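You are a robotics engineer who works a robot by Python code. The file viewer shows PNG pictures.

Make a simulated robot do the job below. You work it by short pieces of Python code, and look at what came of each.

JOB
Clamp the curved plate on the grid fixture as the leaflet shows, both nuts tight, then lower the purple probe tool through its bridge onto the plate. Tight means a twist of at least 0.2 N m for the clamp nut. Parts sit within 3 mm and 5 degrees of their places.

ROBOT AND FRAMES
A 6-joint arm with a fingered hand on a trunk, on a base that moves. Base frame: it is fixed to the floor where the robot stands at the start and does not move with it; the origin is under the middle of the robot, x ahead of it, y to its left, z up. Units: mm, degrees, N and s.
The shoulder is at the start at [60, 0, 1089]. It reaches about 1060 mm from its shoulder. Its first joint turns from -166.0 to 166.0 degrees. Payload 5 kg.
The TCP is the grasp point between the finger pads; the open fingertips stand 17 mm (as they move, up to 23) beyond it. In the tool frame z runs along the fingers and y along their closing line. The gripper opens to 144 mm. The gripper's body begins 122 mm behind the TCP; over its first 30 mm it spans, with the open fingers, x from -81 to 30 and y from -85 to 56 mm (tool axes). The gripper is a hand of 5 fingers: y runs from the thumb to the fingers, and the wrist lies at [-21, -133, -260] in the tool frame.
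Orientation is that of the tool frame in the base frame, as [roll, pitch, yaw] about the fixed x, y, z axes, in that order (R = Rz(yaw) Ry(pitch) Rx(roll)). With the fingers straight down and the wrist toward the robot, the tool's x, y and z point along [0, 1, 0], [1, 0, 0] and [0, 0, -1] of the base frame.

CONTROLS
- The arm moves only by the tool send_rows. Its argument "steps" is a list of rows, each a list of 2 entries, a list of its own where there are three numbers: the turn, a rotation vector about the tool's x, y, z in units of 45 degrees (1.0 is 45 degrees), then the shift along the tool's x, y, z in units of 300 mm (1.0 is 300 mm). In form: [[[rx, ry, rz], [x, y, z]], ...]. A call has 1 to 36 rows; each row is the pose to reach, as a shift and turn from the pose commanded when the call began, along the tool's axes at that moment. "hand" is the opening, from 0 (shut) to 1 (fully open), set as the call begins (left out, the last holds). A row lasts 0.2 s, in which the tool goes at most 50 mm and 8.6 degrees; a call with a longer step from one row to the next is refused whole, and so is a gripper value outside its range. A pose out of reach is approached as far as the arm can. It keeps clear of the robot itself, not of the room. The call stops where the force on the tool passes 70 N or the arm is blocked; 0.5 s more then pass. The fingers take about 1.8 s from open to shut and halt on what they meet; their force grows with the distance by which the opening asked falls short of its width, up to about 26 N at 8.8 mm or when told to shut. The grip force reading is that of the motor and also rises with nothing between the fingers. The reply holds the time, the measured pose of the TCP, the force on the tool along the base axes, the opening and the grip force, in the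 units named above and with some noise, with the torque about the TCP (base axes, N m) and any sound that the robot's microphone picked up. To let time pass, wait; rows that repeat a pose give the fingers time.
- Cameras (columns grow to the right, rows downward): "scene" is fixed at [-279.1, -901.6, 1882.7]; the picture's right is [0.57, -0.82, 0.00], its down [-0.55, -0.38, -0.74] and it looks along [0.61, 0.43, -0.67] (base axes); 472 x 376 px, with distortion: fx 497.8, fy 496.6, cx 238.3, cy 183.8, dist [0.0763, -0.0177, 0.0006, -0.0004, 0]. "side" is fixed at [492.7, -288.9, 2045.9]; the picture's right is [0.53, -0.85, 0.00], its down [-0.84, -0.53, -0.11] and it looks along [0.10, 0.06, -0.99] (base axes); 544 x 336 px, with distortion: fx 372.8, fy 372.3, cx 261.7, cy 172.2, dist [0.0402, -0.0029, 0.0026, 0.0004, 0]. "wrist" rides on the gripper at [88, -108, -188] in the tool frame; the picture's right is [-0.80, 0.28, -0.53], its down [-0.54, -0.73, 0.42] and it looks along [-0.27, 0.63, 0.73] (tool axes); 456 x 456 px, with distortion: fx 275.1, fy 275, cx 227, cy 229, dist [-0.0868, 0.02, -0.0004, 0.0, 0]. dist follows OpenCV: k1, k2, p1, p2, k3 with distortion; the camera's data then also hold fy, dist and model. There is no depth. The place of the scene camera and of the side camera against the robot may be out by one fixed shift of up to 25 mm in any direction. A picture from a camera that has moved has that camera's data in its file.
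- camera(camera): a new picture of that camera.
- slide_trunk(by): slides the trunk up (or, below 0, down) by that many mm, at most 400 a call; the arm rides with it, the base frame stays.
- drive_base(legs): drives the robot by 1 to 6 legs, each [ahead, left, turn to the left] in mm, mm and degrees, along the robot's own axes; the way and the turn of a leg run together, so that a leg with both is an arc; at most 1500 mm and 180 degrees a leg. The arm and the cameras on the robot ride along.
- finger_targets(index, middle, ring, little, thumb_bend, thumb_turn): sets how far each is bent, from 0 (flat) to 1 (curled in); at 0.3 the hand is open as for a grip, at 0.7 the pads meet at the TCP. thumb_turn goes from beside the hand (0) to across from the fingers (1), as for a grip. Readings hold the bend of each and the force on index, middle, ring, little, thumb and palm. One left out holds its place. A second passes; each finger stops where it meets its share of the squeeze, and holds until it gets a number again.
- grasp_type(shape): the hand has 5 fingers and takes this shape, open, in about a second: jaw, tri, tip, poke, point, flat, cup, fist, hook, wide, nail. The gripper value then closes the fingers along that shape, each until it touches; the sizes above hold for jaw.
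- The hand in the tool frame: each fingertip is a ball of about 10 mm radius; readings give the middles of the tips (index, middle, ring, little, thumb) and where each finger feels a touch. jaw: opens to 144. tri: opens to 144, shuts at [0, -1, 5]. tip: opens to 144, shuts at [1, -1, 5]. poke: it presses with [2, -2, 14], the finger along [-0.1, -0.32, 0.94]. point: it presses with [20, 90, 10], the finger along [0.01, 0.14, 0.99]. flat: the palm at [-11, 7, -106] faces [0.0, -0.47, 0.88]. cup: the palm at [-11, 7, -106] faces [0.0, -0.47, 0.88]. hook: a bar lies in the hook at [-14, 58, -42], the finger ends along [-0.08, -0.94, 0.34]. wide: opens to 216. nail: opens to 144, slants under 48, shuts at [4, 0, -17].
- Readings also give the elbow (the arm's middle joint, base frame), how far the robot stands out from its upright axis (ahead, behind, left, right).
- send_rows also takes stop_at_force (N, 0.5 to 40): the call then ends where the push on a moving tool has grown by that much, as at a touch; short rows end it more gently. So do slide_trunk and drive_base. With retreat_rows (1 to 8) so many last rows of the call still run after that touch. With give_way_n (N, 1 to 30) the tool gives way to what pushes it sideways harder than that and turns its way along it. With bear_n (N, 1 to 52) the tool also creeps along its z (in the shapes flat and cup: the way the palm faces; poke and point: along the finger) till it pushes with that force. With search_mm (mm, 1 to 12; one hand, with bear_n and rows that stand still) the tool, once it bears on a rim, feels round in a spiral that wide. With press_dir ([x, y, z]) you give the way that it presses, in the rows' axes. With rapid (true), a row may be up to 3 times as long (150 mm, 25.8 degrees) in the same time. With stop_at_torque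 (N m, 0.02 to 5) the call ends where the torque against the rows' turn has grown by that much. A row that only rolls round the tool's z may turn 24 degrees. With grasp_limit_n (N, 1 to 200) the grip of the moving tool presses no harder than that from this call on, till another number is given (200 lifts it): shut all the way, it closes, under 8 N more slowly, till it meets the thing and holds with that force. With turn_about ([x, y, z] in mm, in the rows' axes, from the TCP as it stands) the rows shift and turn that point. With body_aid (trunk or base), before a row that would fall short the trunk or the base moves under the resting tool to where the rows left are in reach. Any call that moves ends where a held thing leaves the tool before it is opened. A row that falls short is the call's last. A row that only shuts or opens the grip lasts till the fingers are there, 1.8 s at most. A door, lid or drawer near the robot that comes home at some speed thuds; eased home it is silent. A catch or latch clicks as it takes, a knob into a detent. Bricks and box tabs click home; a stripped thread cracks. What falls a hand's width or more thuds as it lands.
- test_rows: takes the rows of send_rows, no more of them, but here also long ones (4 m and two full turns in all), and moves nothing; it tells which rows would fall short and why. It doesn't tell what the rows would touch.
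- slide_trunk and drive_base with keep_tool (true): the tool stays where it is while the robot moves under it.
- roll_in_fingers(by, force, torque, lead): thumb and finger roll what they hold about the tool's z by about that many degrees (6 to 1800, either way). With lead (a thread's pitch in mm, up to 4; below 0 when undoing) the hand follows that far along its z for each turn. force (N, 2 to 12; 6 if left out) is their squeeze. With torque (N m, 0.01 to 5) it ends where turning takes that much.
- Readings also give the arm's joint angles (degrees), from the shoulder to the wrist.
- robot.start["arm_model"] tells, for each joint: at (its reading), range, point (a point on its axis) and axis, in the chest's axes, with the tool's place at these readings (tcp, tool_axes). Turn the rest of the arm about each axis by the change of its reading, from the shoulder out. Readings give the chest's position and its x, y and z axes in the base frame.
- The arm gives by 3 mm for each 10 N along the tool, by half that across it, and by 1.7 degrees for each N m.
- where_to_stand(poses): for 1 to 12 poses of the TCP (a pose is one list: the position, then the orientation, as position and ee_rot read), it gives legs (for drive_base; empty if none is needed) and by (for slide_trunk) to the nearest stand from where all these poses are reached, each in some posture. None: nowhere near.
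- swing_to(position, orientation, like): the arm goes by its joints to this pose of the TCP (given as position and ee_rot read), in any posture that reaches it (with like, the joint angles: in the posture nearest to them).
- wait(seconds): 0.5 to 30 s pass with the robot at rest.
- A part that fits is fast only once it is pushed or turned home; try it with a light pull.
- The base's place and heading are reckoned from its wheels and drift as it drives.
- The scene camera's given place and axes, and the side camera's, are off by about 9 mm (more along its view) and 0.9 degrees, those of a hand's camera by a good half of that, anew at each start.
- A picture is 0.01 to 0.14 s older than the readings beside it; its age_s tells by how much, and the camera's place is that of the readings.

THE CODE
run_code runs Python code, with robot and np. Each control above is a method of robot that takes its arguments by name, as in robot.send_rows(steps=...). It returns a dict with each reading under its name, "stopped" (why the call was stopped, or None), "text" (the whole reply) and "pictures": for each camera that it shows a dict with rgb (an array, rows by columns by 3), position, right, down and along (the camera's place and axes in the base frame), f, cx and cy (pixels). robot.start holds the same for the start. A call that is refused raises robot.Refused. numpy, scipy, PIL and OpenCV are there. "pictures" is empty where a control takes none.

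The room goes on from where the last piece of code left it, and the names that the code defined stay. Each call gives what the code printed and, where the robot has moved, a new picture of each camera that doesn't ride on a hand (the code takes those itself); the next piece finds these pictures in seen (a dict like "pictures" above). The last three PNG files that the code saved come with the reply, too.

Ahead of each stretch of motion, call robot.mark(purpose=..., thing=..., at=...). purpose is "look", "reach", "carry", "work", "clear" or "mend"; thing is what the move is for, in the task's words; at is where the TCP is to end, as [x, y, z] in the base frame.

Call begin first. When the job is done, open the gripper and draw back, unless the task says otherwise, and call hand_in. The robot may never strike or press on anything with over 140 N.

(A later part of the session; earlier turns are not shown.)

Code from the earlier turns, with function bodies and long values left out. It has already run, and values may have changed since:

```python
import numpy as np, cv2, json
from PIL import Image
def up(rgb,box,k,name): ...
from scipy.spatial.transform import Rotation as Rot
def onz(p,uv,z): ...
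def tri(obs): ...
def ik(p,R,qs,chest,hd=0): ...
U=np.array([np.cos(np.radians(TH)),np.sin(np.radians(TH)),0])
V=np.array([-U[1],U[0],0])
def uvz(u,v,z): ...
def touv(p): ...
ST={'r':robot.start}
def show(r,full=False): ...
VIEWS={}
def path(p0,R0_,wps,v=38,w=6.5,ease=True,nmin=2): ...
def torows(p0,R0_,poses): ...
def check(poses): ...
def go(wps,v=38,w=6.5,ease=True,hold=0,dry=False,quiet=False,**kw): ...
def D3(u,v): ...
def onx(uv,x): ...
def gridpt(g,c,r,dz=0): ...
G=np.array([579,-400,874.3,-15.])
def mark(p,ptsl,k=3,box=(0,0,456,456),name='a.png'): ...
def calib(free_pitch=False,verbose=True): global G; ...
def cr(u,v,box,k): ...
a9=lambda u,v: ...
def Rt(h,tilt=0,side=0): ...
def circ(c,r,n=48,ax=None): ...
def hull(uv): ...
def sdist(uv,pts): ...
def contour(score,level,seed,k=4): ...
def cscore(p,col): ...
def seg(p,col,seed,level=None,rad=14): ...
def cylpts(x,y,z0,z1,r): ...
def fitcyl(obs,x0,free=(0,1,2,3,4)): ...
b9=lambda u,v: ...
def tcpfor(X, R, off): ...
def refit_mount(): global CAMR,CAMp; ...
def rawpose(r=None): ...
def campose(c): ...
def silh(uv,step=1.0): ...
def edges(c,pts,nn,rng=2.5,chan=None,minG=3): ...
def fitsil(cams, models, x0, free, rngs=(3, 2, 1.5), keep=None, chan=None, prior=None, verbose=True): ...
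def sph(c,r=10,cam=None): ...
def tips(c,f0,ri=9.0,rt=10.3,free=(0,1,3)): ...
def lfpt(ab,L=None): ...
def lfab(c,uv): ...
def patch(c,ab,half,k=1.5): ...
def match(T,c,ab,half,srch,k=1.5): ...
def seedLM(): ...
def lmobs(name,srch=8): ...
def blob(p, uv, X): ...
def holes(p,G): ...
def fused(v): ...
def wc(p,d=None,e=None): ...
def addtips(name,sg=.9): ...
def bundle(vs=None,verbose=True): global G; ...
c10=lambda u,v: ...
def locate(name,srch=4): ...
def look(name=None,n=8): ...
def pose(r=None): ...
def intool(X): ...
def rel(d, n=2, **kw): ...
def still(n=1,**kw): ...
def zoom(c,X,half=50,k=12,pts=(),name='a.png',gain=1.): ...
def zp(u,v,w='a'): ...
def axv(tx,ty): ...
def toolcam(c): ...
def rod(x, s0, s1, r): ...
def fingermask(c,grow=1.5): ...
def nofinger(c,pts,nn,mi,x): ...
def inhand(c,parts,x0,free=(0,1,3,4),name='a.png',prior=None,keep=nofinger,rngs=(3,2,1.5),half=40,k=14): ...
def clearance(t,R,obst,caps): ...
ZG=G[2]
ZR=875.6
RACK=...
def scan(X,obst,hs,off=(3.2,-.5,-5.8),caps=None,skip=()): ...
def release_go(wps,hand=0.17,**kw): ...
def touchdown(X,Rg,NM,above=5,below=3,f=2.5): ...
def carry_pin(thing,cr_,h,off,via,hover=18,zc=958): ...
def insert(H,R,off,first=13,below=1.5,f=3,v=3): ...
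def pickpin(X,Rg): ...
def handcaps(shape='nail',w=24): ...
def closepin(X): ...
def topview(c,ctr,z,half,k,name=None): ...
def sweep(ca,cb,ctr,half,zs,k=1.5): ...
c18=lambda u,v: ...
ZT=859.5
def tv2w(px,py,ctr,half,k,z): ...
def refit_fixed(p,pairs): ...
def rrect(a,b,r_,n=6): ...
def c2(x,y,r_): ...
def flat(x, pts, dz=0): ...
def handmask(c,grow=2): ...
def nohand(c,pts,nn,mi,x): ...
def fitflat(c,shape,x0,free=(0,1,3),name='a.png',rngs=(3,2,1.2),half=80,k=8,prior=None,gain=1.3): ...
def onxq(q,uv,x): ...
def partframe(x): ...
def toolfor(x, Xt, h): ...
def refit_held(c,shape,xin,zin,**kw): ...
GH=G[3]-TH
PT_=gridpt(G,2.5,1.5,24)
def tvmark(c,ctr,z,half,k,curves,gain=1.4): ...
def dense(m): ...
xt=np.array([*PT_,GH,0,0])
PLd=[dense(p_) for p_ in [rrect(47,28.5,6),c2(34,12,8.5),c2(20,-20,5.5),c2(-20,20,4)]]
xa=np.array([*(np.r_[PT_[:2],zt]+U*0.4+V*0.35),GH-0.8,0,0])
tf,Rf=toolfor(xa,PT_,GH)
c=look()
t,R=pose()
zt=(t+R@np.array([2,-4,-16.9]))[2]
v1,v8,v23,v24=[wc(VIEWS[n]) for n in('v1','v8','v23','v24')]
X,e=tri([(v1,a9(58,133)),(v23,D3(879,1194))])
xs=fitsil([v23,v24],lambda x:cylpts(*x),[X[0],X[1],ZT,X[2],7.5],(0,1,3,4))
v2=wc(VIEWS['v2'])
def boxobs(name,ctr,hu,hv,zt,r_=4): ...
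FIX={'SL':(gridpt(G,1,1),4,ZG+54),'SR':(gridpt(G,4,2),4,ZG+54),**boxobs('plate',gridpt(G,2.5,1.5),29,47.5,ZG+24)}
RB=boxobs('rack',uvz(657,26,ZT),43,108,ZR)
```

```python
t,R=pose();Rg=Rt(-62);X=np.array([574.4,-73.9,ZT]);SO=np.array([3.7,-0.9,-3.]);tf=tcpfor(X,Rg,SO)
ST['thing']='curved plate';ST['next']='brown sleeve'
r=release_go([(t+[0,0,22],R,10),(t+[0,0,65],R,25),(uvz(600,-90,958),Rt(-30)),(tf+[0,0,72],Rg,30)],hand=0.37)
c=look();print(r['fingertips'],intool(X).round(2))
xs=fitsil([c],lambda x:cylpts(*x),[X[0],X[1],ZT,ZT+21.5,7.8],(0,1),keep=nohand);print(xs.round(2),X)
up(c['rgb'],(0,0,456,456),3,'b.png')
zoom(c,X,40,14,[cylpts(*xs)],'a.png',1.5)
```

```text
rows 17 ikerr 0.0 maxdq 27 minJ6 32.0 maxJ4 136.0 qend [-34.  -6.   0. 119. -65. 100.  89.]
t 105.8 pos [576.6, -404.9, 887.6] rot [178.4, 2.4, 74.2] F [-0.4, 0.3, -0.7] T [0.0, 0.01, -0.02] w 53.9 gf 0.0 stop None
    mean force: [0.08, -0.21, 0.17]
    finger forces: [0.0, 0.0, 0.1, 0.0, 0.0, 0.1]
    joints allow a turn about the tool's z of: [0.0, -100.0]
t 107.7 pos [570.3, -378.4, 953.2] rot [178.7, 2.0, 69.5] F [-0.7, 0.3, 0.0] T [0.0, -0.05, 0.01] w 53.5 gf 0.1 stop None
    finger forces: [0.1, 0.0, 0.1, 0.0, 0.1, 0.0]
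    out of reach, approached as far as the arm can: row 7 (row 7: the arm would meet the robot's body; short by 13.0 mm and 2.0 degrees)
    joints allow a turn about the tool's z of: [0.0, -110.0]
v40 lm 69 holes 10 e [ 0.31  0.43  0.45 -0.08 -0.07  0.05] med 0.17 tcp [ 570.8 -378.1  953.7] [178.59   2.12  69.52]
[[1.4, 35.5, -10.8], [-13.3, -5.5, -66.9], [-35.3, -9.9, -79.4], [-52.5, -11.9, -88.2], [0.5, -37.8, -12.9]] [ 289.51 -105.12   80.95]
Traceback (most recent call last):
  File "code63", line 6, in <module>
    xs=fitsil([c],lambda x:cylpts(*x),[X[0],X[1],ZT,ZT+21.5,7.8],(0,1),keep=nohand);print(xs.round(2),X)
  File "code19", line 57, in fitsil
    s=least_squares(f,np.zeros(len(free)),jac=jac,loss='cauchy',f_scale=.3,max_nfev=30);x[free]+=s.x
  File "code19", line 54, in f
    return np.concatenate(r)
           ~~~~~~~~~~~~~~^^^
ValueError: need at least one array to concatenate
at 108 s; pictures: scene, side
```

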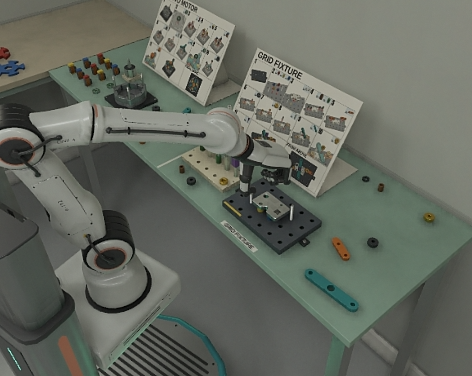

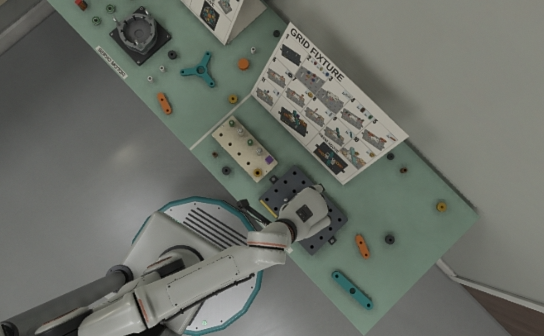

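```python
print(r['joint angles'],r['elbow'])
def tested(p0,R0_,ps):
    a=robot.test_rows(steps=torows(p0,R0_,ps[:36]));return a
t,R=pose()
for via in ([(uvz(665,-130,970),Rt(-35)),(uvz(620,20,970),Rt(-58))],):
    ps=path(t,R,via+[(tf+[0,0,72],Rg,30)]);a=tested(t,R,ps);print({k:v for k,v in a.items() if k!='pictures'});print(check(ps)[2].round()[::2])
Image.fromarray(tvmark(c,touv(PT_)[:2]+[0,8],PT_[2],55,11,[flat(xt,p_) for p_ in PLd])).save('a.png')
```

```text
[35.0, -24.0, 0.0, 131.5, 2.0, 41.0, -33.6] [107.1, -109.7, 1296.1]
{'stopped': None, 'text': 'every row is in reach\nfingertips at the last pose, as now bent (base frame): [[580.0, -111.0, 941.0], [557.0, -74.0, 997.0], [535.0, -75.0, 1009.0], [518.0, -77.0, 1018.0], [563.0, -39.0, 943.0]]', 'every row is in reach': '', 'fingertips at the last pose, as now bent (base frame)': [[580.0, -111.0, 941.0], [557.0, -74.0, 997.0], [535.0, -75.0, 1009.0], [518.0, -77.0, 1018.0], [563.0, -39.0, 943.0]]}
[[ 34. -24.   0. 131.  -1.  41. -28.]
 [ 23. -23.   0. 129. -24.  44.   7.]
 [  9. -21.   0. 127. -45.  56.  38.]
 [ -7. -18.   0. 124. -60.  76.  61.]
 [-22. -11.   0. 118. -66.  94.  75.]
 [-30.  -7.   0. 117. -67. 101.  84.]
 [-34.  -6.   0. 119. -65. 100.  89.]]
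at 108 s; pictures: scene, side, a.png
```

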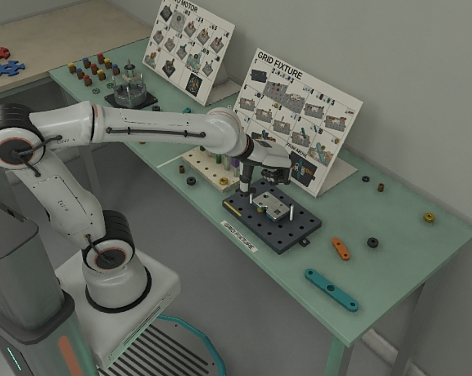

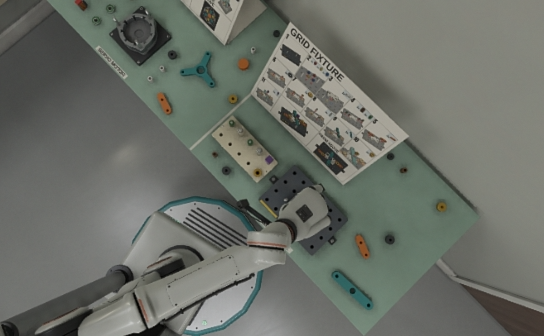

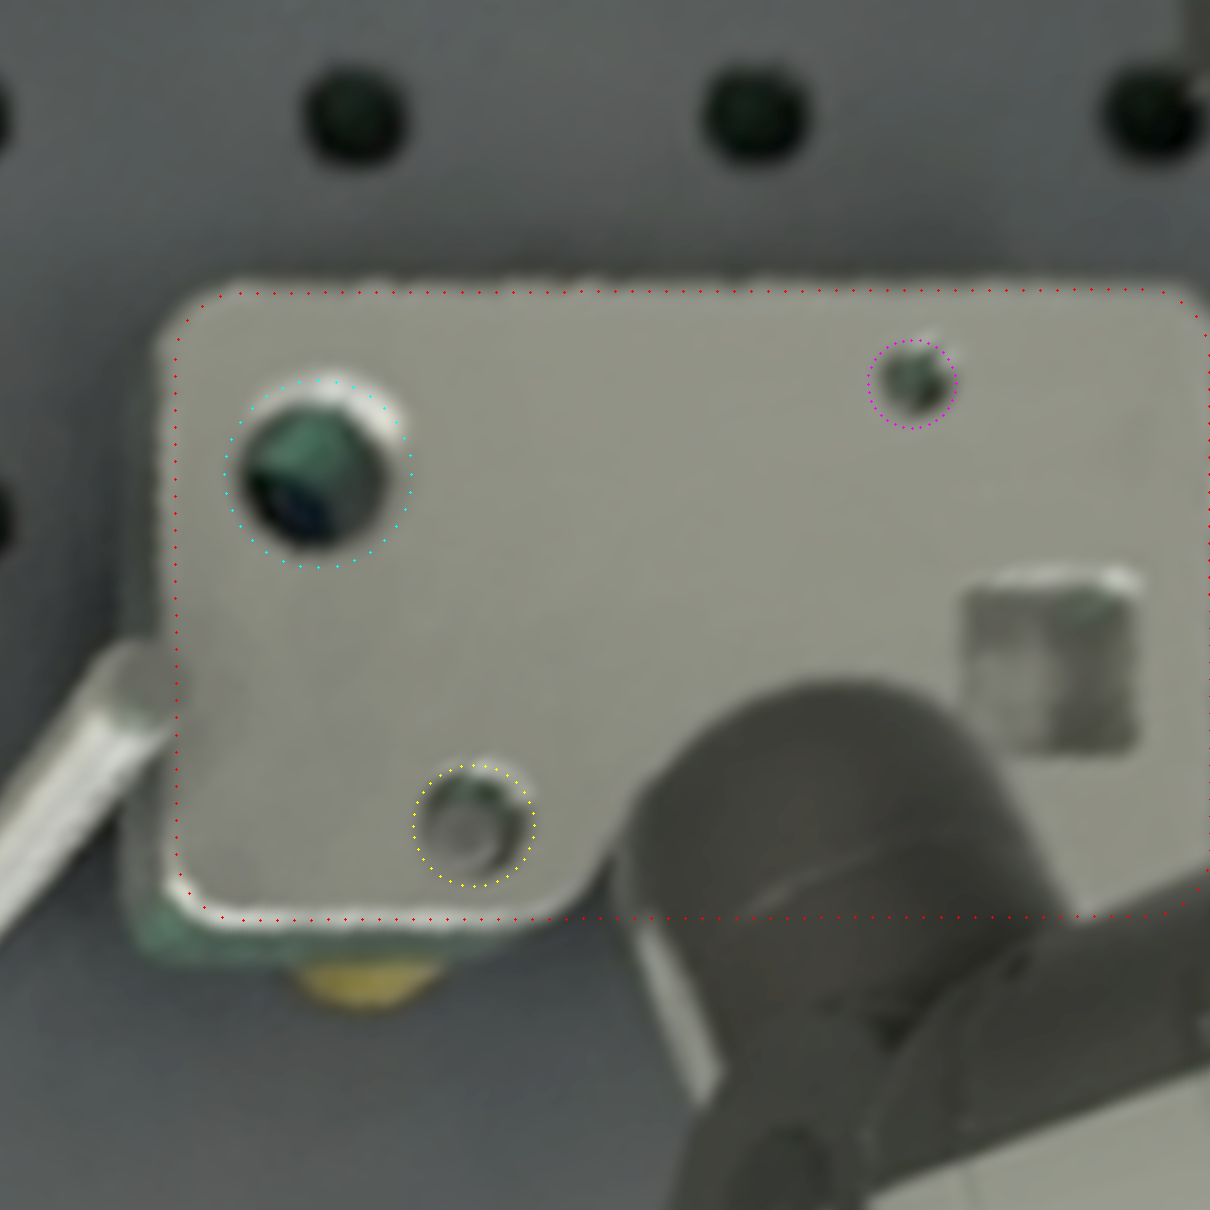

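```python
for cz in (957.5,1000,1030):
    ch=np.array([134,-171.7,cz]);print(cz)
    for n,X_,h in(('SL hi',gridpt(G,1,1,70),15),('SL hi h0',gridpt(G,1,1,70),0),('SL hi h-30',gridpt(G,1,1,70),-30),('SL lo',gridpt(G,1,1,0),15),('heelL hi',gridpt(G,0,1,70),35),('heelL lo',gridpt(G,0,1,0),35),('g2 hi',uvz(680,26,960),40),('g2 lo',uvz(680,26,875),40),('g1 hi',uvz(680,110,960),40),('g1 lo',uvz(680,110,875),40),('postF',gridpt(G,3,0,100),0),('wash2',uvz(998,239,855),0),('nut2',uvz(980,-528,855),0),('wash1',uvz(983,-310,855),30)):
        q_,e=ik(X_,Rt(h),[10,0,0,120,0,40,-40],ch);print('  ',n,q_.round(),round(e,1))
```

```text
957.5
   SL hi [ 38. -22.   0. 130.  17.  53. -69.] 0.0
   SL hi h0 [ 32. -26.   0. 133.   5.  45. -39.] 0.0
   SL hi h-30 [ 18. -27.   0. 134. -37.  49.  28.] 0.0
   SL lo [ 38. -18.   0. 137.  28.  42. -76.] 0.0
   heelL hi [ 36. -18.   0. 127.  20.  64. -91.] 0.0
   heelL lo [ 36. -14.   0. 134.  29.  54. -97.] 0.0
   g2 hi [  9. -13.   0. 121.  16.  51. -63.] 0.0
   g2 lo [  9.  -8.   0. 129.  28.  38. -71.] 0.0
   g1 hi [ -4. -10.   0. 118.   9.  44. -45.] 0.0
   g1 lo [ -4.  -5.   0. 126.  21.  31. -51.] 0.0
   postF [ 51. -27.   0. 129.  12.  58. -64.] 0.0
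   wash2 [-13.  52.   0.  47. -37.  57.  22.] 0.0
   nut2 [ 50.  72.   0.  12.   0.  78. -61.] 0.4
   wash1 [ 38.  49.   0.  52.  15.  70. -85.] 0.0
1000
   SL hi [ 38. -20.   0. 135.  23.  47. -72.] 0.0
   SL hi h0 [ 32. -24.   0. 138.  10.  37. -41.] 0.0
   SL hi h-30 [ 18. -25.   0. 138. -38.  42.  34.] 0.0
   SL lo [ 38. -14.   0. 141.  37.  36. -83.] 0.0
   heelL hi [ 36. -16.   0. 131.  25.  58. -95.] 0.0
   heelL lo [  36.  -10.    0.  137.   36.   48. -103.] 0.0
   g2 hi [  9. -11.   0. 125.  21.  44. -67.] 0.0
   g2 lo [  9.  -4.   0. 132.  38.  32. -79.] 0.0
   g1 hi [ -4.  -8.   0. 122.  14.  38. -47.] 0.0
   g1 lo [ -4.  -1.   0. 129.  31.  25. -58.] 0.0
   postF [ 51. -25.   0. 134.  17.  51. -66.] 0.0
   wash2 [-13.  53.   0.  51. -37.  52.  26.] 0.0
   nut2 [ 50.  67.   0.  27.   6.  67. -62.] 0.0
   wash1 [ 38.  51.   0.  55.  18.  65. -87.] 0.0
1030
   SL hi [ 38. -18.   0. 137.  28.  42. -76.] 0.0
   SL hi h0 [ 32. -22.   0. 140.  15.  32. -43.] 0.0
   SL hi h-30 [ 18. -23.   0. 141. -41.  36.  40.] 0.0
   SL lo [ 38. -10.   0. 142.  45.  32. -90.] 0.0
   heelL hi [ 36. -14.   0. 134.  30.  54. -98.] 0.0
   heelL lo [  36.   -7.    0.  139.   42.   44. -108.] 0.0
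   g2 hi [  9.  -9.   0. 128.  26.  40. -70.] 0.0
   g2 lo [  9.  -1.   0. 134.  46.  29. -86.] 0.0
   g1 hi [ -4.  -6.   0. 125.  19.  33. -50.] 0.0
   g1 lo [ -4.   2.   0. 131.  40.  20. -66.] 0.0
   postF [ 51. -24.   0. 138.  21.  46. -69.] 0.0
   wash2 [-13.  55.   0.  53. -38.  48.  29.] 0.0
   nut2 [ 50.  67.   0.  31.   9.  62. -62.] 0.0
   wash1 [ 38.  52.   0.  57.  21.  62. -89.] 0.0
at 108 s; pictures: none, as the robot has not moved
```

```python
def go(wps,v=38,w=6.5,ease=True,hold=0,dry=False,quiet=False,**kw):
    p0,R0_=pose(); ps=path(p0,R0_,wps,v,w,ease)
    worst,dq,Q=check(ps)
    if not quiet: print('rows',len(ps),'ikerr',round(worst,1),'maxdq',round(dq),'minJ2',Q[:,1].min().round(),'minJ6',Q[:,5].min().round(),'maxJ4',Q[:,3].max().round(),'qend',Q[-1].round())
    ps=ps+[ps[-1]]*hold
    if len(ps)>36: raise Exception('too long')
    rows=torows(p0,R0_,ps);a=robot.test_rows(steps=rows)['text']
    if not a.startswith('every row'): print(a);raise Exception('reach')
    if dry: return ps
    return show(robot.send_rows(steps=rows,**kw))
def release_go(wps,hand=0.17,hand2=None,**kw):
    p0,R0_=pose();ps=go(wps,dry=True,v=kw.pop('v',38),w=kw.pop('w',6.5))
    robot.mark(purpose='clear',thing=ST.get('thing','part'),at=list(map(float,p0)))
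    show(robot.send_rows(steps=[[[0,0,0],[0,0,0]]],hand=hand))
    robot.mark(purpose='reach',thing=ST['next'],at=list(map(float,wps[-1][0])))
    return show(robot.send_rows(steps=torows(p0,R0_,ps),**kw))
robot.mark(purpose='reach',thing='brown sleeve',at=list(map(float,tf)))
r=show(robot.slide_trunk(by=45));CH=np.array(r['chest position']);print(CH)
r=go([(uvz(660,-120,990),Rt(-36)),(uvz(610,25,970),Rt(-58)),(tf+[0,0,70],Rg,25),(tf+[0,0,28],Rg,18)],hand=0.18)
c=look();print(r['fingertips'],intool(X).round(2))
xs=fitsil([c],lambda x:cylpts(*x),[X[0],X[1],ZT,ZT+21.5,7.8],(0,1),keep=nohand);print(xs.round(2),X)
zoom(c,X,50,12,[cylpts(*xs)],'a.png',1.5)
```

```text
t 108.9 pos [570.5, -378.4, 996.8] rot [178.7, 1.9, 69.6] F [-0.2, 0.6, 0.8] T [-0.01, -0.02, -0.01] w 53.5 gf 0.0 stop None
    finger forces: [0.0, 0.1, 0.0, 0.0, 0.1, 0.0]
[ 133.8 -171.9 1002.8]
v41 lm 84 holes 13 e [-0.03 -0.44  0.2  -0.03  0.05  0.02] med 0.14 tcp [ 571.  -378.4  997.1] [178.81   2.03  69.6 ]
rows 16 ikerr 0.0 maxdq 21 minJ2 -24.0 minJ6 40.0 maxJ4 131.0 qend [-34.   0.   0. 126. -61.  86. 103.]
t 112.8 pos [570.5, -74.2, 886.3] rot [180.0, -0.1, 13.1] F [-0.2, 0.0, -0.5] T [0.03, 0.04, -0.01] w 25.6 gf 0.1 stop None
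    finger forces: [0.0, 0.0, 0.0, 0.0, 0.1, 0.0]
    joints allow a turn about the tool's z of: [130.0, -60.0]
v42 lm 30 holes 5 e [ 0.18  0.24  0.16  0.02  0.04 -0.01] med 0.14 tcp [570.6 -74.3 886. ] [ 1.7999e+02 -1.5000e-01  1.3080e+01]
[[3.4, 23.6, -16.4], [-11.6, -5.9, -67.3], [-36.3, -10.2, -79.0], [-52.5, -11.9, -88.2], [3.0, -24.3, -18.5]] [ 3.74  0.45 26.53]
  fit n 57 med 0.1
[574.77 -74.54 859.5  881.     7.8 ] [574.4 -73.9 859.5]
at 113 s; pictures: scene, side, a.png
```

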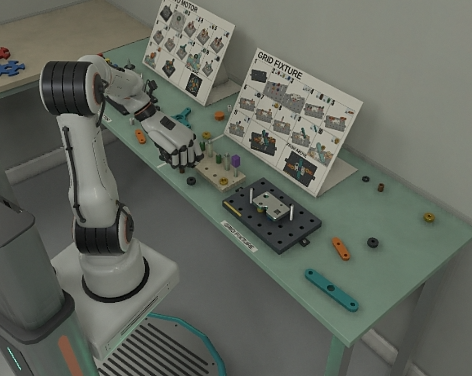

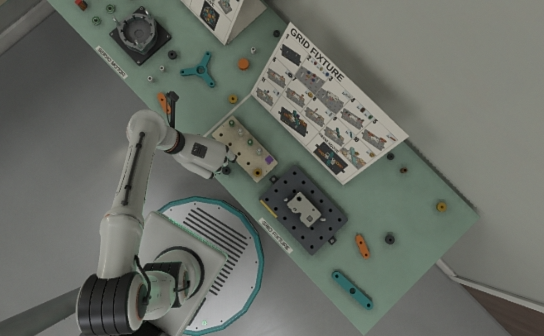

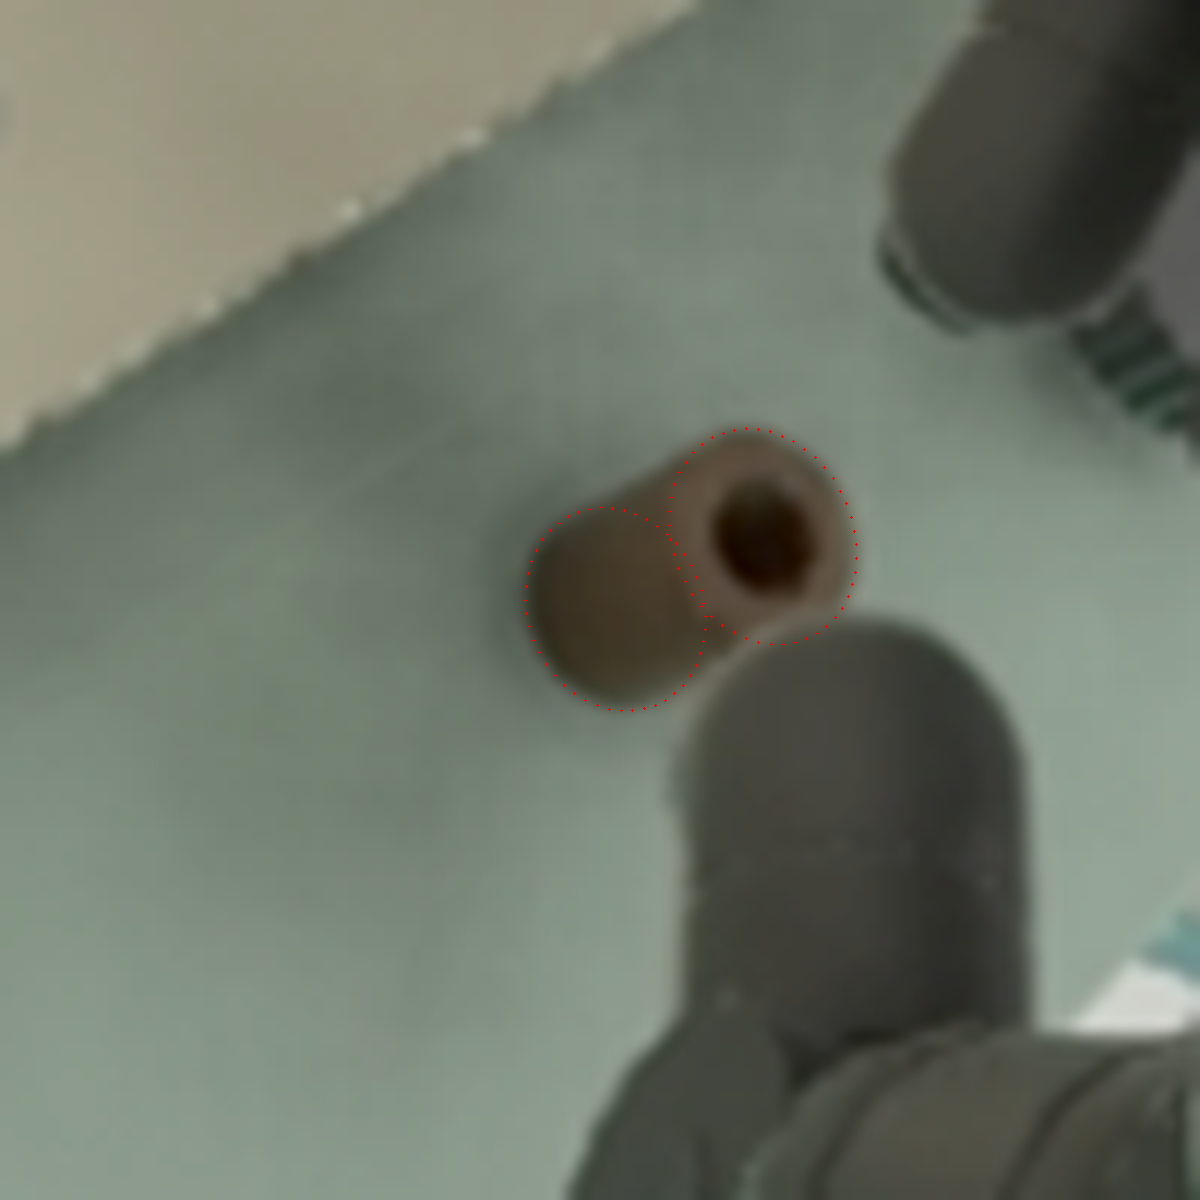

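```python
TL=2.5
def gripat(X,R,zc,ctr=(3.9,-0.9,-17.)):   # TCP so that the pinch centre is zc above X
    return tcpfor(np.array(X)+[0,0,zc],R,ctr)
def cylworld(c,x0,r_,h,free=(0,1,3,4),bore=None,name='a.png',prior=None,rngs=(2.5,1.5,1.2),extra=(),half=40,k=14,keep=nohand):
    # x: bottom centre (base), lean toward base x, y (deg)
    def m(x,s0,s1,rr):
        a=axv(x[3],x[4]);return np.r_[circ(x[:3]+a*s0,rr,ax=a),circ(x[:3]+a*s1,rr,ax=a)]
    parts=[(0,h,r_),(h,h,r_)]+([(h,h,bore)] if bore else [])+list(extra)
    ms=[(lambda x,p_=p_:m(x,*p_)) for p_ in parts]
    x=fitsil([c],ms,x0,free,keep=keep,rngs=rngs,prior=prior);print('  cyl',x.round(2),'in tool',intool(x[:3]).round(2))
    if name: zoom(c,x[:3]+[0,0,h/2],half,k,[q_(x) for q_ in ms],name,1.6)
    return x
X=np.r_[xs[:2],ZT];Rg=Rt(-62,TL);tf=gripat(X,Rg,14)
r=go([(tf+[0,0,14],Rg,5),(tf,Rg,4)],ease=False,stop_at_force=2.5,quiet=True)
c=look();x=cylworld(c,[*X,0,0],7.8,21.5,(0,1),4.3,name='b.png');o=intool(x[:3]+[0,0,14]);print(o.round(2))
if abs(o[0]-3.9)<1.0 and abs(o[1]+.9)<1.0:
    r=still(1,hand=0,grasp_limit_n=7)
    c=look();print(r['fingertips']);x=cylworld(c,x,7.8,21.5,(0,1,3,4),4.3)
```

```text
t 114.6 pos [570.1, -78.3, 856.4] rot [177.9, 0.3, 13.1] F [-0.1, 0.4, -0.1] T [-0.02, 0.03, -0.01] w 25.6 gf 0.1 stop None
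    finger forces: [0.0, 0.0, 0.1, 0.0, 0.0, 0.1]
    joints allow a turn about the tool's z of: [120.0, -50.0]
v43 lm 19 holes 3 e [ 0.25  0.22  0.2   0.   -0.03 -0.  ] med 0.15 tcp [570.6 -77.3 857. ] [177.89   0.26  13.06]
  fit n 134 med 0.21
  cyl [574.95 -74.62 859.5    0.     0.  ] in tool [ 4.78 -1.5  -2.61]
[  4.71  -0.98 -16.6 ]
t 115.7 pos [570.2, -78.4, 856.7] rot [177.9, 0.2, 13.1] F [0.5, 0.1, 0.1] T [0.0, -0.03, 0.02] w 12.3 gf 7.1 stop None
    mean force: [0.09, -0.16, 0.31]
    finger forces: [3.8, 0.0, 0.1, 0.1, 3.7, 0.0]
    touch: [[5.0, 7.2, -17.2], -, -, -, [4.7, -9.3, -18.1]]
    joints allow a turn about the tool's z of: [120.0, -50.0]
v44 lm 20 holes 4 e [ 0.29  0.09 -0.06  0.01 -0.01  0.  ] med 0.13 tcp [570.8 -77.4 857. ] [177.92   0.21  13.07]
[[4.3, 15.4, -16.6], [-11.8, -6.4, -69.2], [-35.1, -10.3, -81.9], [-51.5, -10.9, -90.8], [3.3, -17.9, -19.0]]
  fit n 69 med 0.11
  cyl [ 5.7502e+02 -7.5380e+01  8.5950e+02  8.2000e-01  3.0000e-02] in tool [ 4.54 -0.97 -2.56]
at 116 s; pictures: scene, side, b.png, a.png
```

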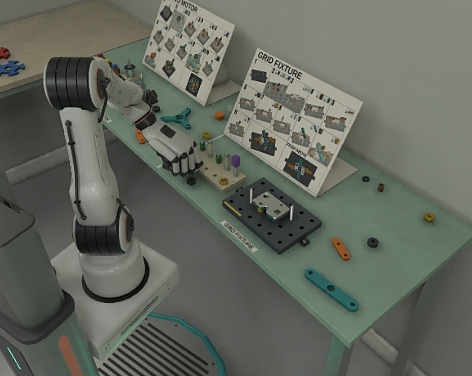

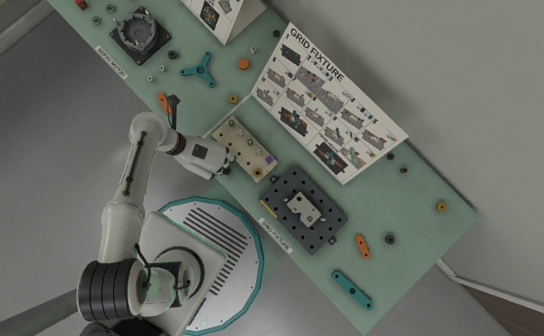

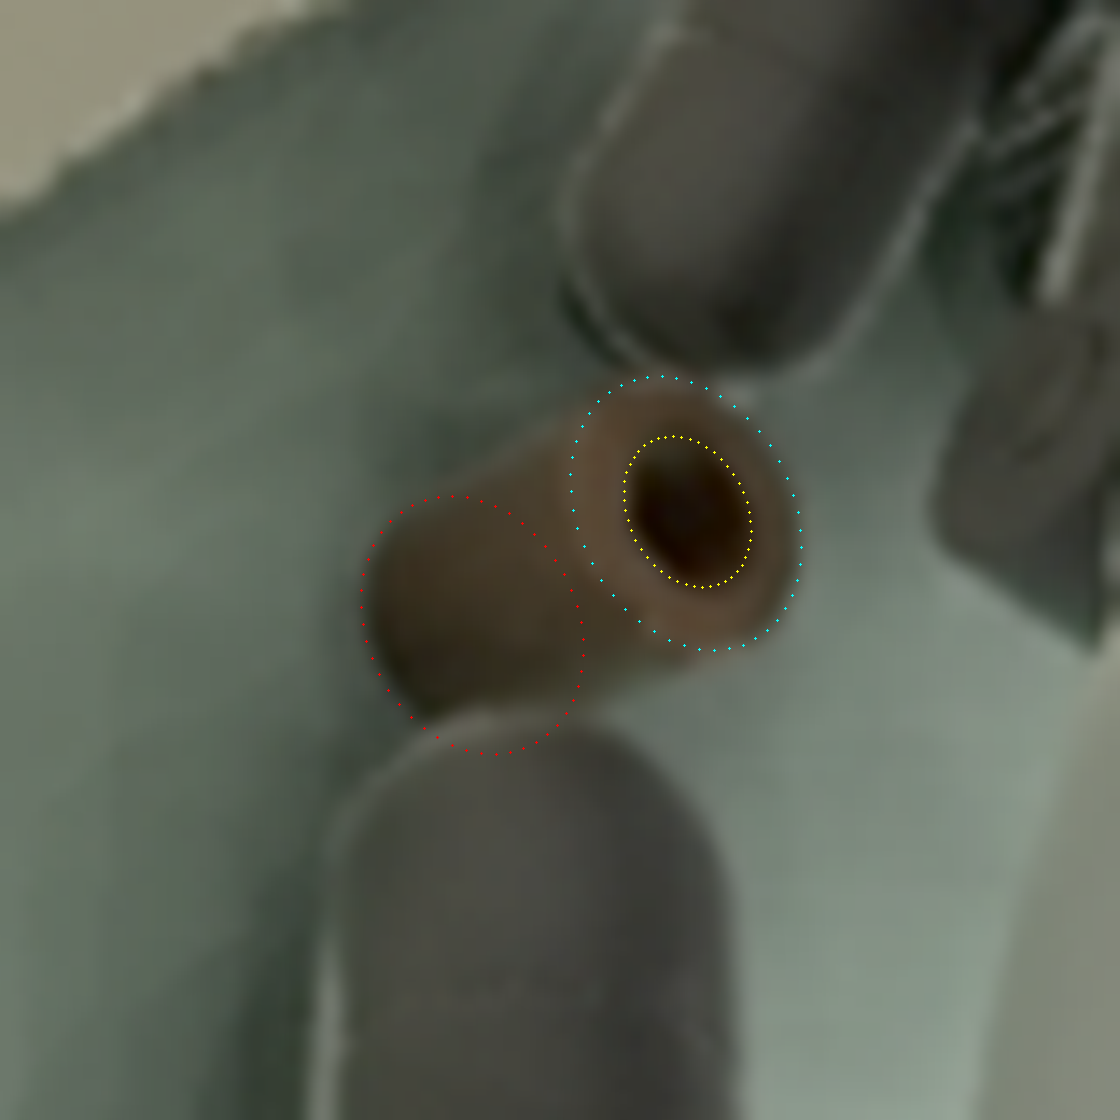

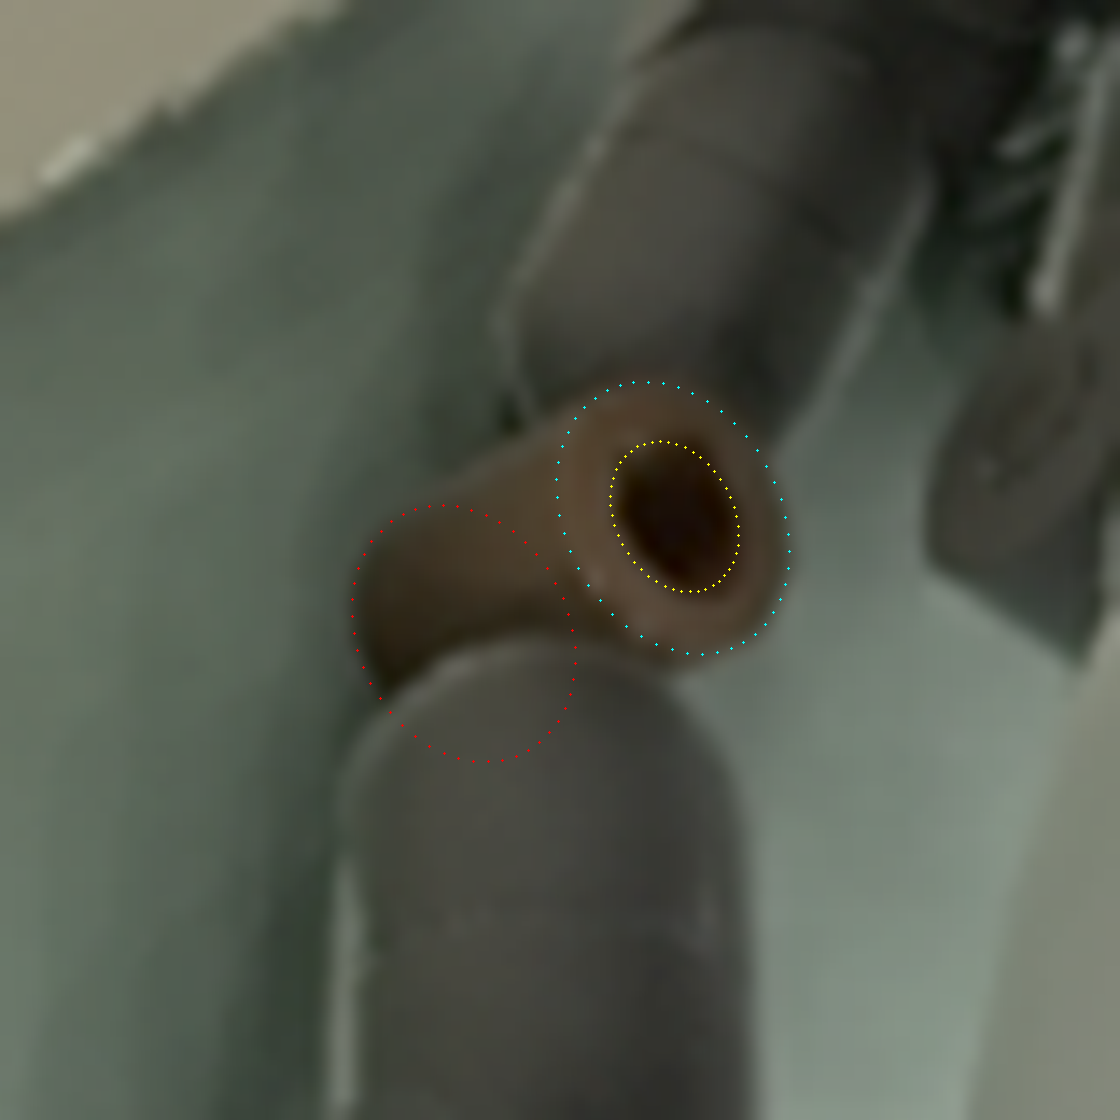

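```python
np.set_printoptions(suppress=True,linewidth=160)
def cyl2tool(x):
    t,R=pose();return R.T@(x[:3]-t),R.T@axv(x[3],x[4])
def tool2cyl(s):
    t,R=pose();a=R@s[1];return np.r_[t+R@s[0],np.degrees(np.arctan(a[:2]/a[2]))]
def upright(x,frac=1.):
    # tool orientation that stands the held cylinder upright
    t,R=pose();a=axv(x[3],x[4]);w_=np.cross(a,[0,0,1]);return Rot.from_rotvec(w_*frac).as_matrix()@R
hs=cyl2tool(x);t,R=pose()
S=gridpt(G,1,1,54.3);Rf=Rt(13,TL);tf=tcpfor(S,Rf,hs[0])
robot.mark(purpose='carry',thing='brown sleeve',at=list(map(float,tf-[0,0,54])))
r=go([(t+[0,0,25],None,12),(uvz(600,55,945),Rt(-57,TL),35),(uvz(665,-60,972),Rt(-25,TL)),(tf+[0,0,28],Rf,30),(tf+[0,0,5],Rf,12)])
c=look();x=cylworld(c,tool2cyl(hs),7.8,21.5,(0,1,3,4),4.3,name=None);print((x[:3]-S).round(2))
def studfit(c,cr_,z0=25):
    H=gridpt(G,*cr_);return fitsil([c],lambda x:cylpts(*x),[H[0],H[1],ZG+z0,ZG+54,4],(0,1,3,4),keep=nohand)-[H[0],H[1],ZG,ZG,0]
for n in('v37','v9','v14'):
    print(n,fitsil([wc(VIEWS[n])],lambda x:cylpts(*x),[S[0],S[1],ZG,ZG+54,4],(0,1,3,4),keep=nohand).round(2),S.round(2))
zoom(c,x[:3],45,13,[cylpts(S[0],S[1],ZG,S[2],4),cylpts(x[0],x[1],x[2],x[2]+21.5,7.8)],'a.png',1.6)
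```

```text
rows 20 ikerr 0.0 maxdq 32 minJ2 -25.0 minJ6 34.0 maxJ4 138.0 qend [ 39. -20.   0. 138.  30.  42. -76.]
t 120.4 pos [567.8, -342.9, 937.4] rot [177.5, 0.1, 87.8] F [-0.2, -0.4, -0.7] T [0.04, 0.0, -0.01] w 11.2 gf 6.8 stop None
    finger forces: [5.1, 0.0, 0.1, 0.0, 5.0, 0.0]
    touch: [[5.1, 8.2, -17.1], -, -, -, [5.2, -8.6, -18.2]]
    joints allow a turn about the tool's z of: [10.0, -90.0]
v45 lm 83 holes 11 e [ 0.9  -0.39 -0.35  0.01 -0.03  0.04] med 0.12 tcp [ 568.9 -343.5  936.6] [177.48   0.15  87.79]
  fit n 67 med 0.09
  cyl [ 568.16 -338.    939.11   -0.63   -1.06] in tool [ 5.46 -0.83 -2.55]
[-0.32 -0.1   5.37]
  fit n 119 med 0.09
v37 [ 568.74 -338.06  879.88  932.      4.07] [ 568.49 -337.9   933.74]
  fit n 133 med 0.23
v9 [ 568.28 -337.62  879.88  931.87    4.05] [ 568.49 -337.9   933.74]
Traceback (most recent call last):
  File "code68", line 18, in <module>
    print(n,fitsil([wc(VIEWS[n])],lambda x:cylpts(*x),[S[0],S[1],ZG,ZG+54,4],(0,1,3,4),keep=nohand).round(2),S.round(2))
            ~~~~~~^^^^^^^^^^^^^^^^^^^^^^^^^^^^^^^^^^^^^^^^^^^^^^^^^^^^^^^^^^^^^^^^^^^^^^^^^^^^^^^^^
  File "code19", line 57, in fitsil
    s=least_squares(f,np.zeros(len(free)),jac=jac,loss='cauchy',f_scale=.3,max_nfev=30);x[free]+=s.x
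  File "code19", line 54, in f
    return np.concatenate(r)
           ~~~~~~~~~~~~~~^^^
ValueError: need at least one array to concatenate
at 120 s; pictures: scene, side
```

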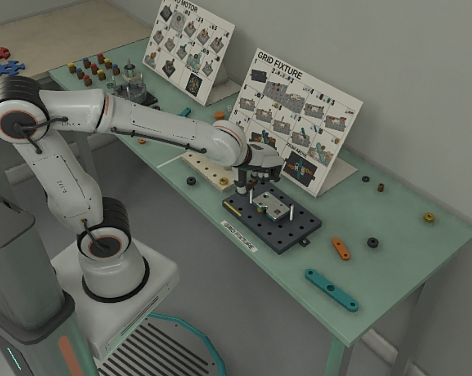

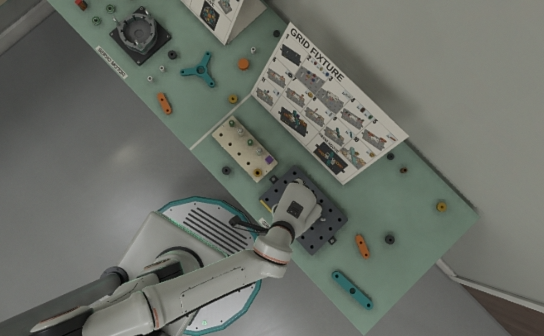

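```python
zoom(c,x[:3],45,13,[cylpts(S[0],S[1],ZG,S[2]-1.5,4),cylpts(x[0],x[1],x[2],x[2]+21.5,7.8)],'b.png',1.6)
hs=cyl2tool(x);Rf=upright(x,.5);S0=gridpt(G,1,1);tf=tcpfor(S0,Rf,hs[0])
r=go([(tf+[0,0,56],Rf,3),(tf+[0,0,47],Rf,2.5),(tf+[0,0,1],Rf,5)],ease=False,stop_at_force=3,quiet=True)
c=look();x=cylworld(c,tool2cyl(hs),7.8,21.5,(0,1,3,4),None);print((x[:3]-S0).round(2))
```

```text
t 123.1 pos [568.5, -344.6, 909.2] rot [177.7, 1.0, 87.7] F [2.1, -1.6, 0.4] T [-0.02, -0.01, 0.0] w 10.8 gf 6.6 stop stopped in row 11: the force on the tool changed by as much as was asked; the commanded pose now lies on the row's line, as far along as the tool got
    finger forces: [6.4, 0.1, 0.1, 0.0, 4.7, 0.0]
    touch: [[6.6, 7.3, -15.9], -, -, -, [5.9, -8.4, -17.4]]
    joints allow a turn about the tool's z of: [10.0, -90.0]
    stopped in row 11: the force on the tool changed by as much as was asked; the commanded pose now lies on the row's line, as far along as the tool got
v46 lm 67 holes 10 e [ 0.33  0.23 -0.19  0.05 -0.11  0.04] med 0.15 tcp [ 569.3 -344.1  908.5] [177.54   0.9   87.75]
  fit n 45 med 0.07
  cyl [ 569.47 -338.03  910.94   -2.97    0.57] in tool [ 6.01  0.08 -2.52]
[ 0.99 -0.13 31.5 ]
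at 123 s; pictures: scene, side, b.png, a.png
```

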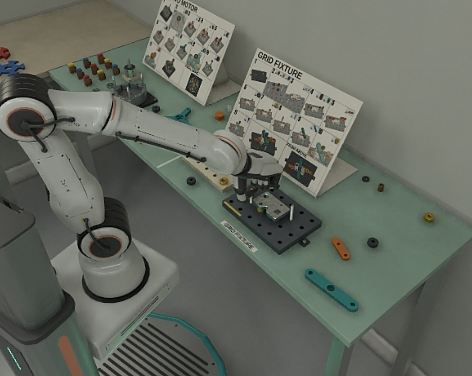

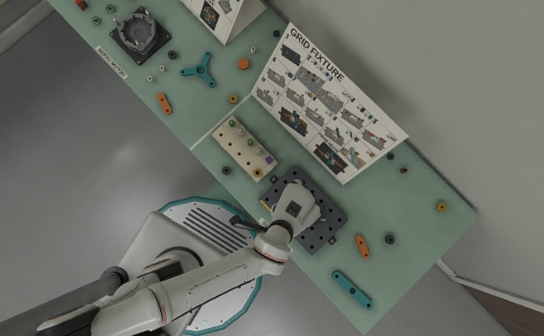

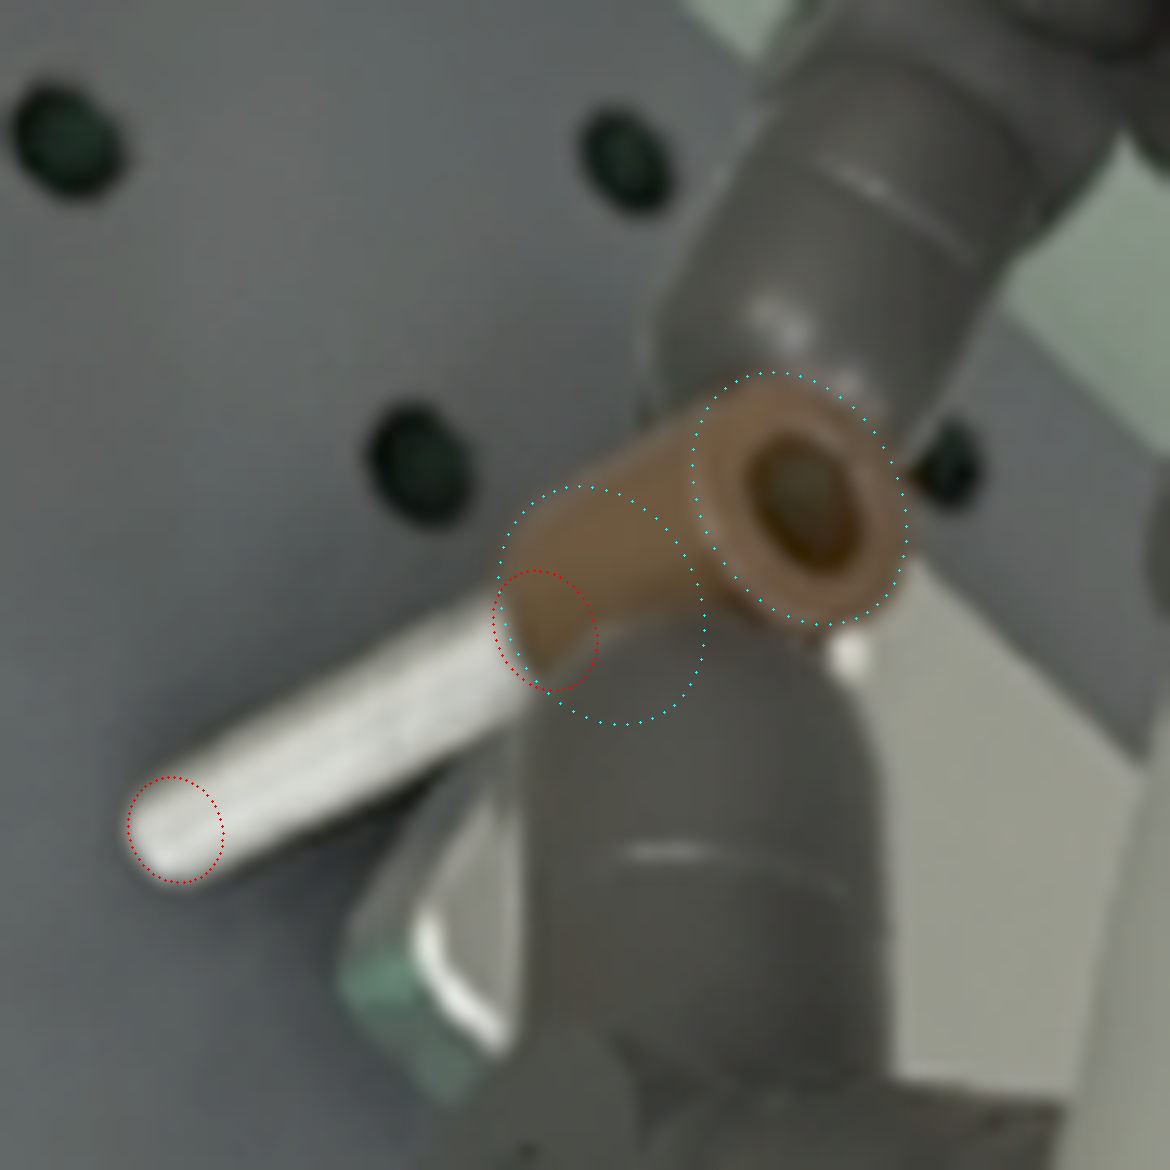

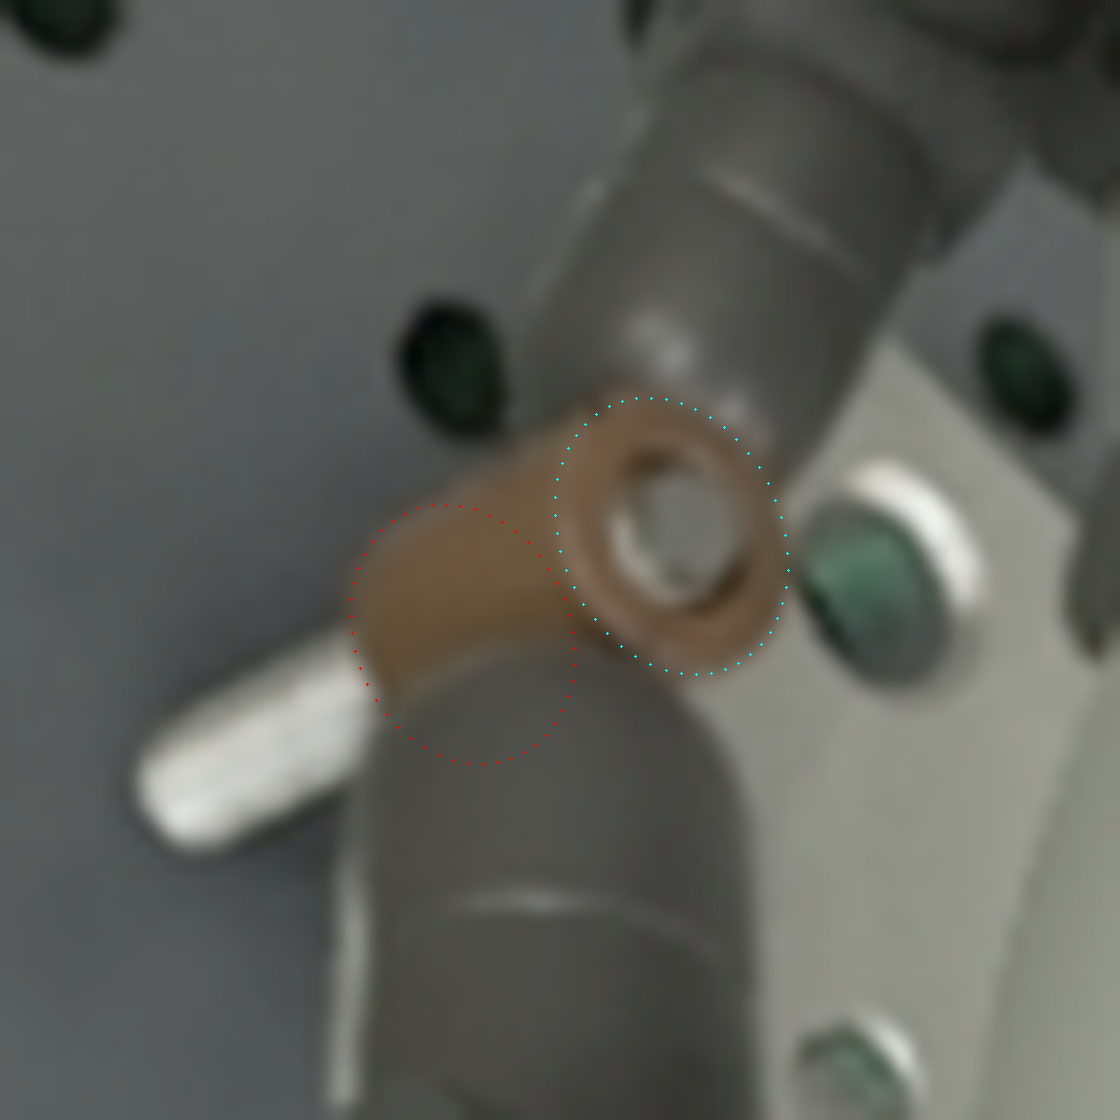

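```python
t,R=pose();d=np.array([.4,-.5,0])
r=go([(t+d+[0,0,-4],R,4),(t+d+[0,0,-30.5],R,5)],ease=False,stop_at_force=5,quiet=True)
c=look();x=cylworld(c,tool2cyl(hs),7.8,21.5,(0,1),None);print((x[:3]-S0).round(2))
```

```text
t 125.6 pos [570.0, -343.4, 879.0] rot [177.4, 1.0, 87.7] F [1.0, -0.7, -0.2] T [-0.04, 0.04, -0.06] w 10.4 gf 7.7 stop None
    finger forces: [6.0, 0.0, 0.0, 0.0, 4.7, 0.0]
    touch: [[5.2, 7.0, -15.8], -, -, -, [5.1, -9.8, -17.8]]
    joints allow a turn about the tool's z of: [10.0, -90.0]
v47 lm 50 holes 7 e [ 0.02 -0.4  -0.51  0.04  0.01  0.06] med 0.15 tcp [ 569.8 -343.8  877.8] [177.52   0.93  87.78]
  fit n 40 med 0.2
  cyl [ 568.38 -337.41  880.27   -0.55   -0.28] in tool [ 6.27 -1.58 -2.6 ]
[-0.1   0.5   0.83]
at 126 s; pictures: scene, side, a.png
```

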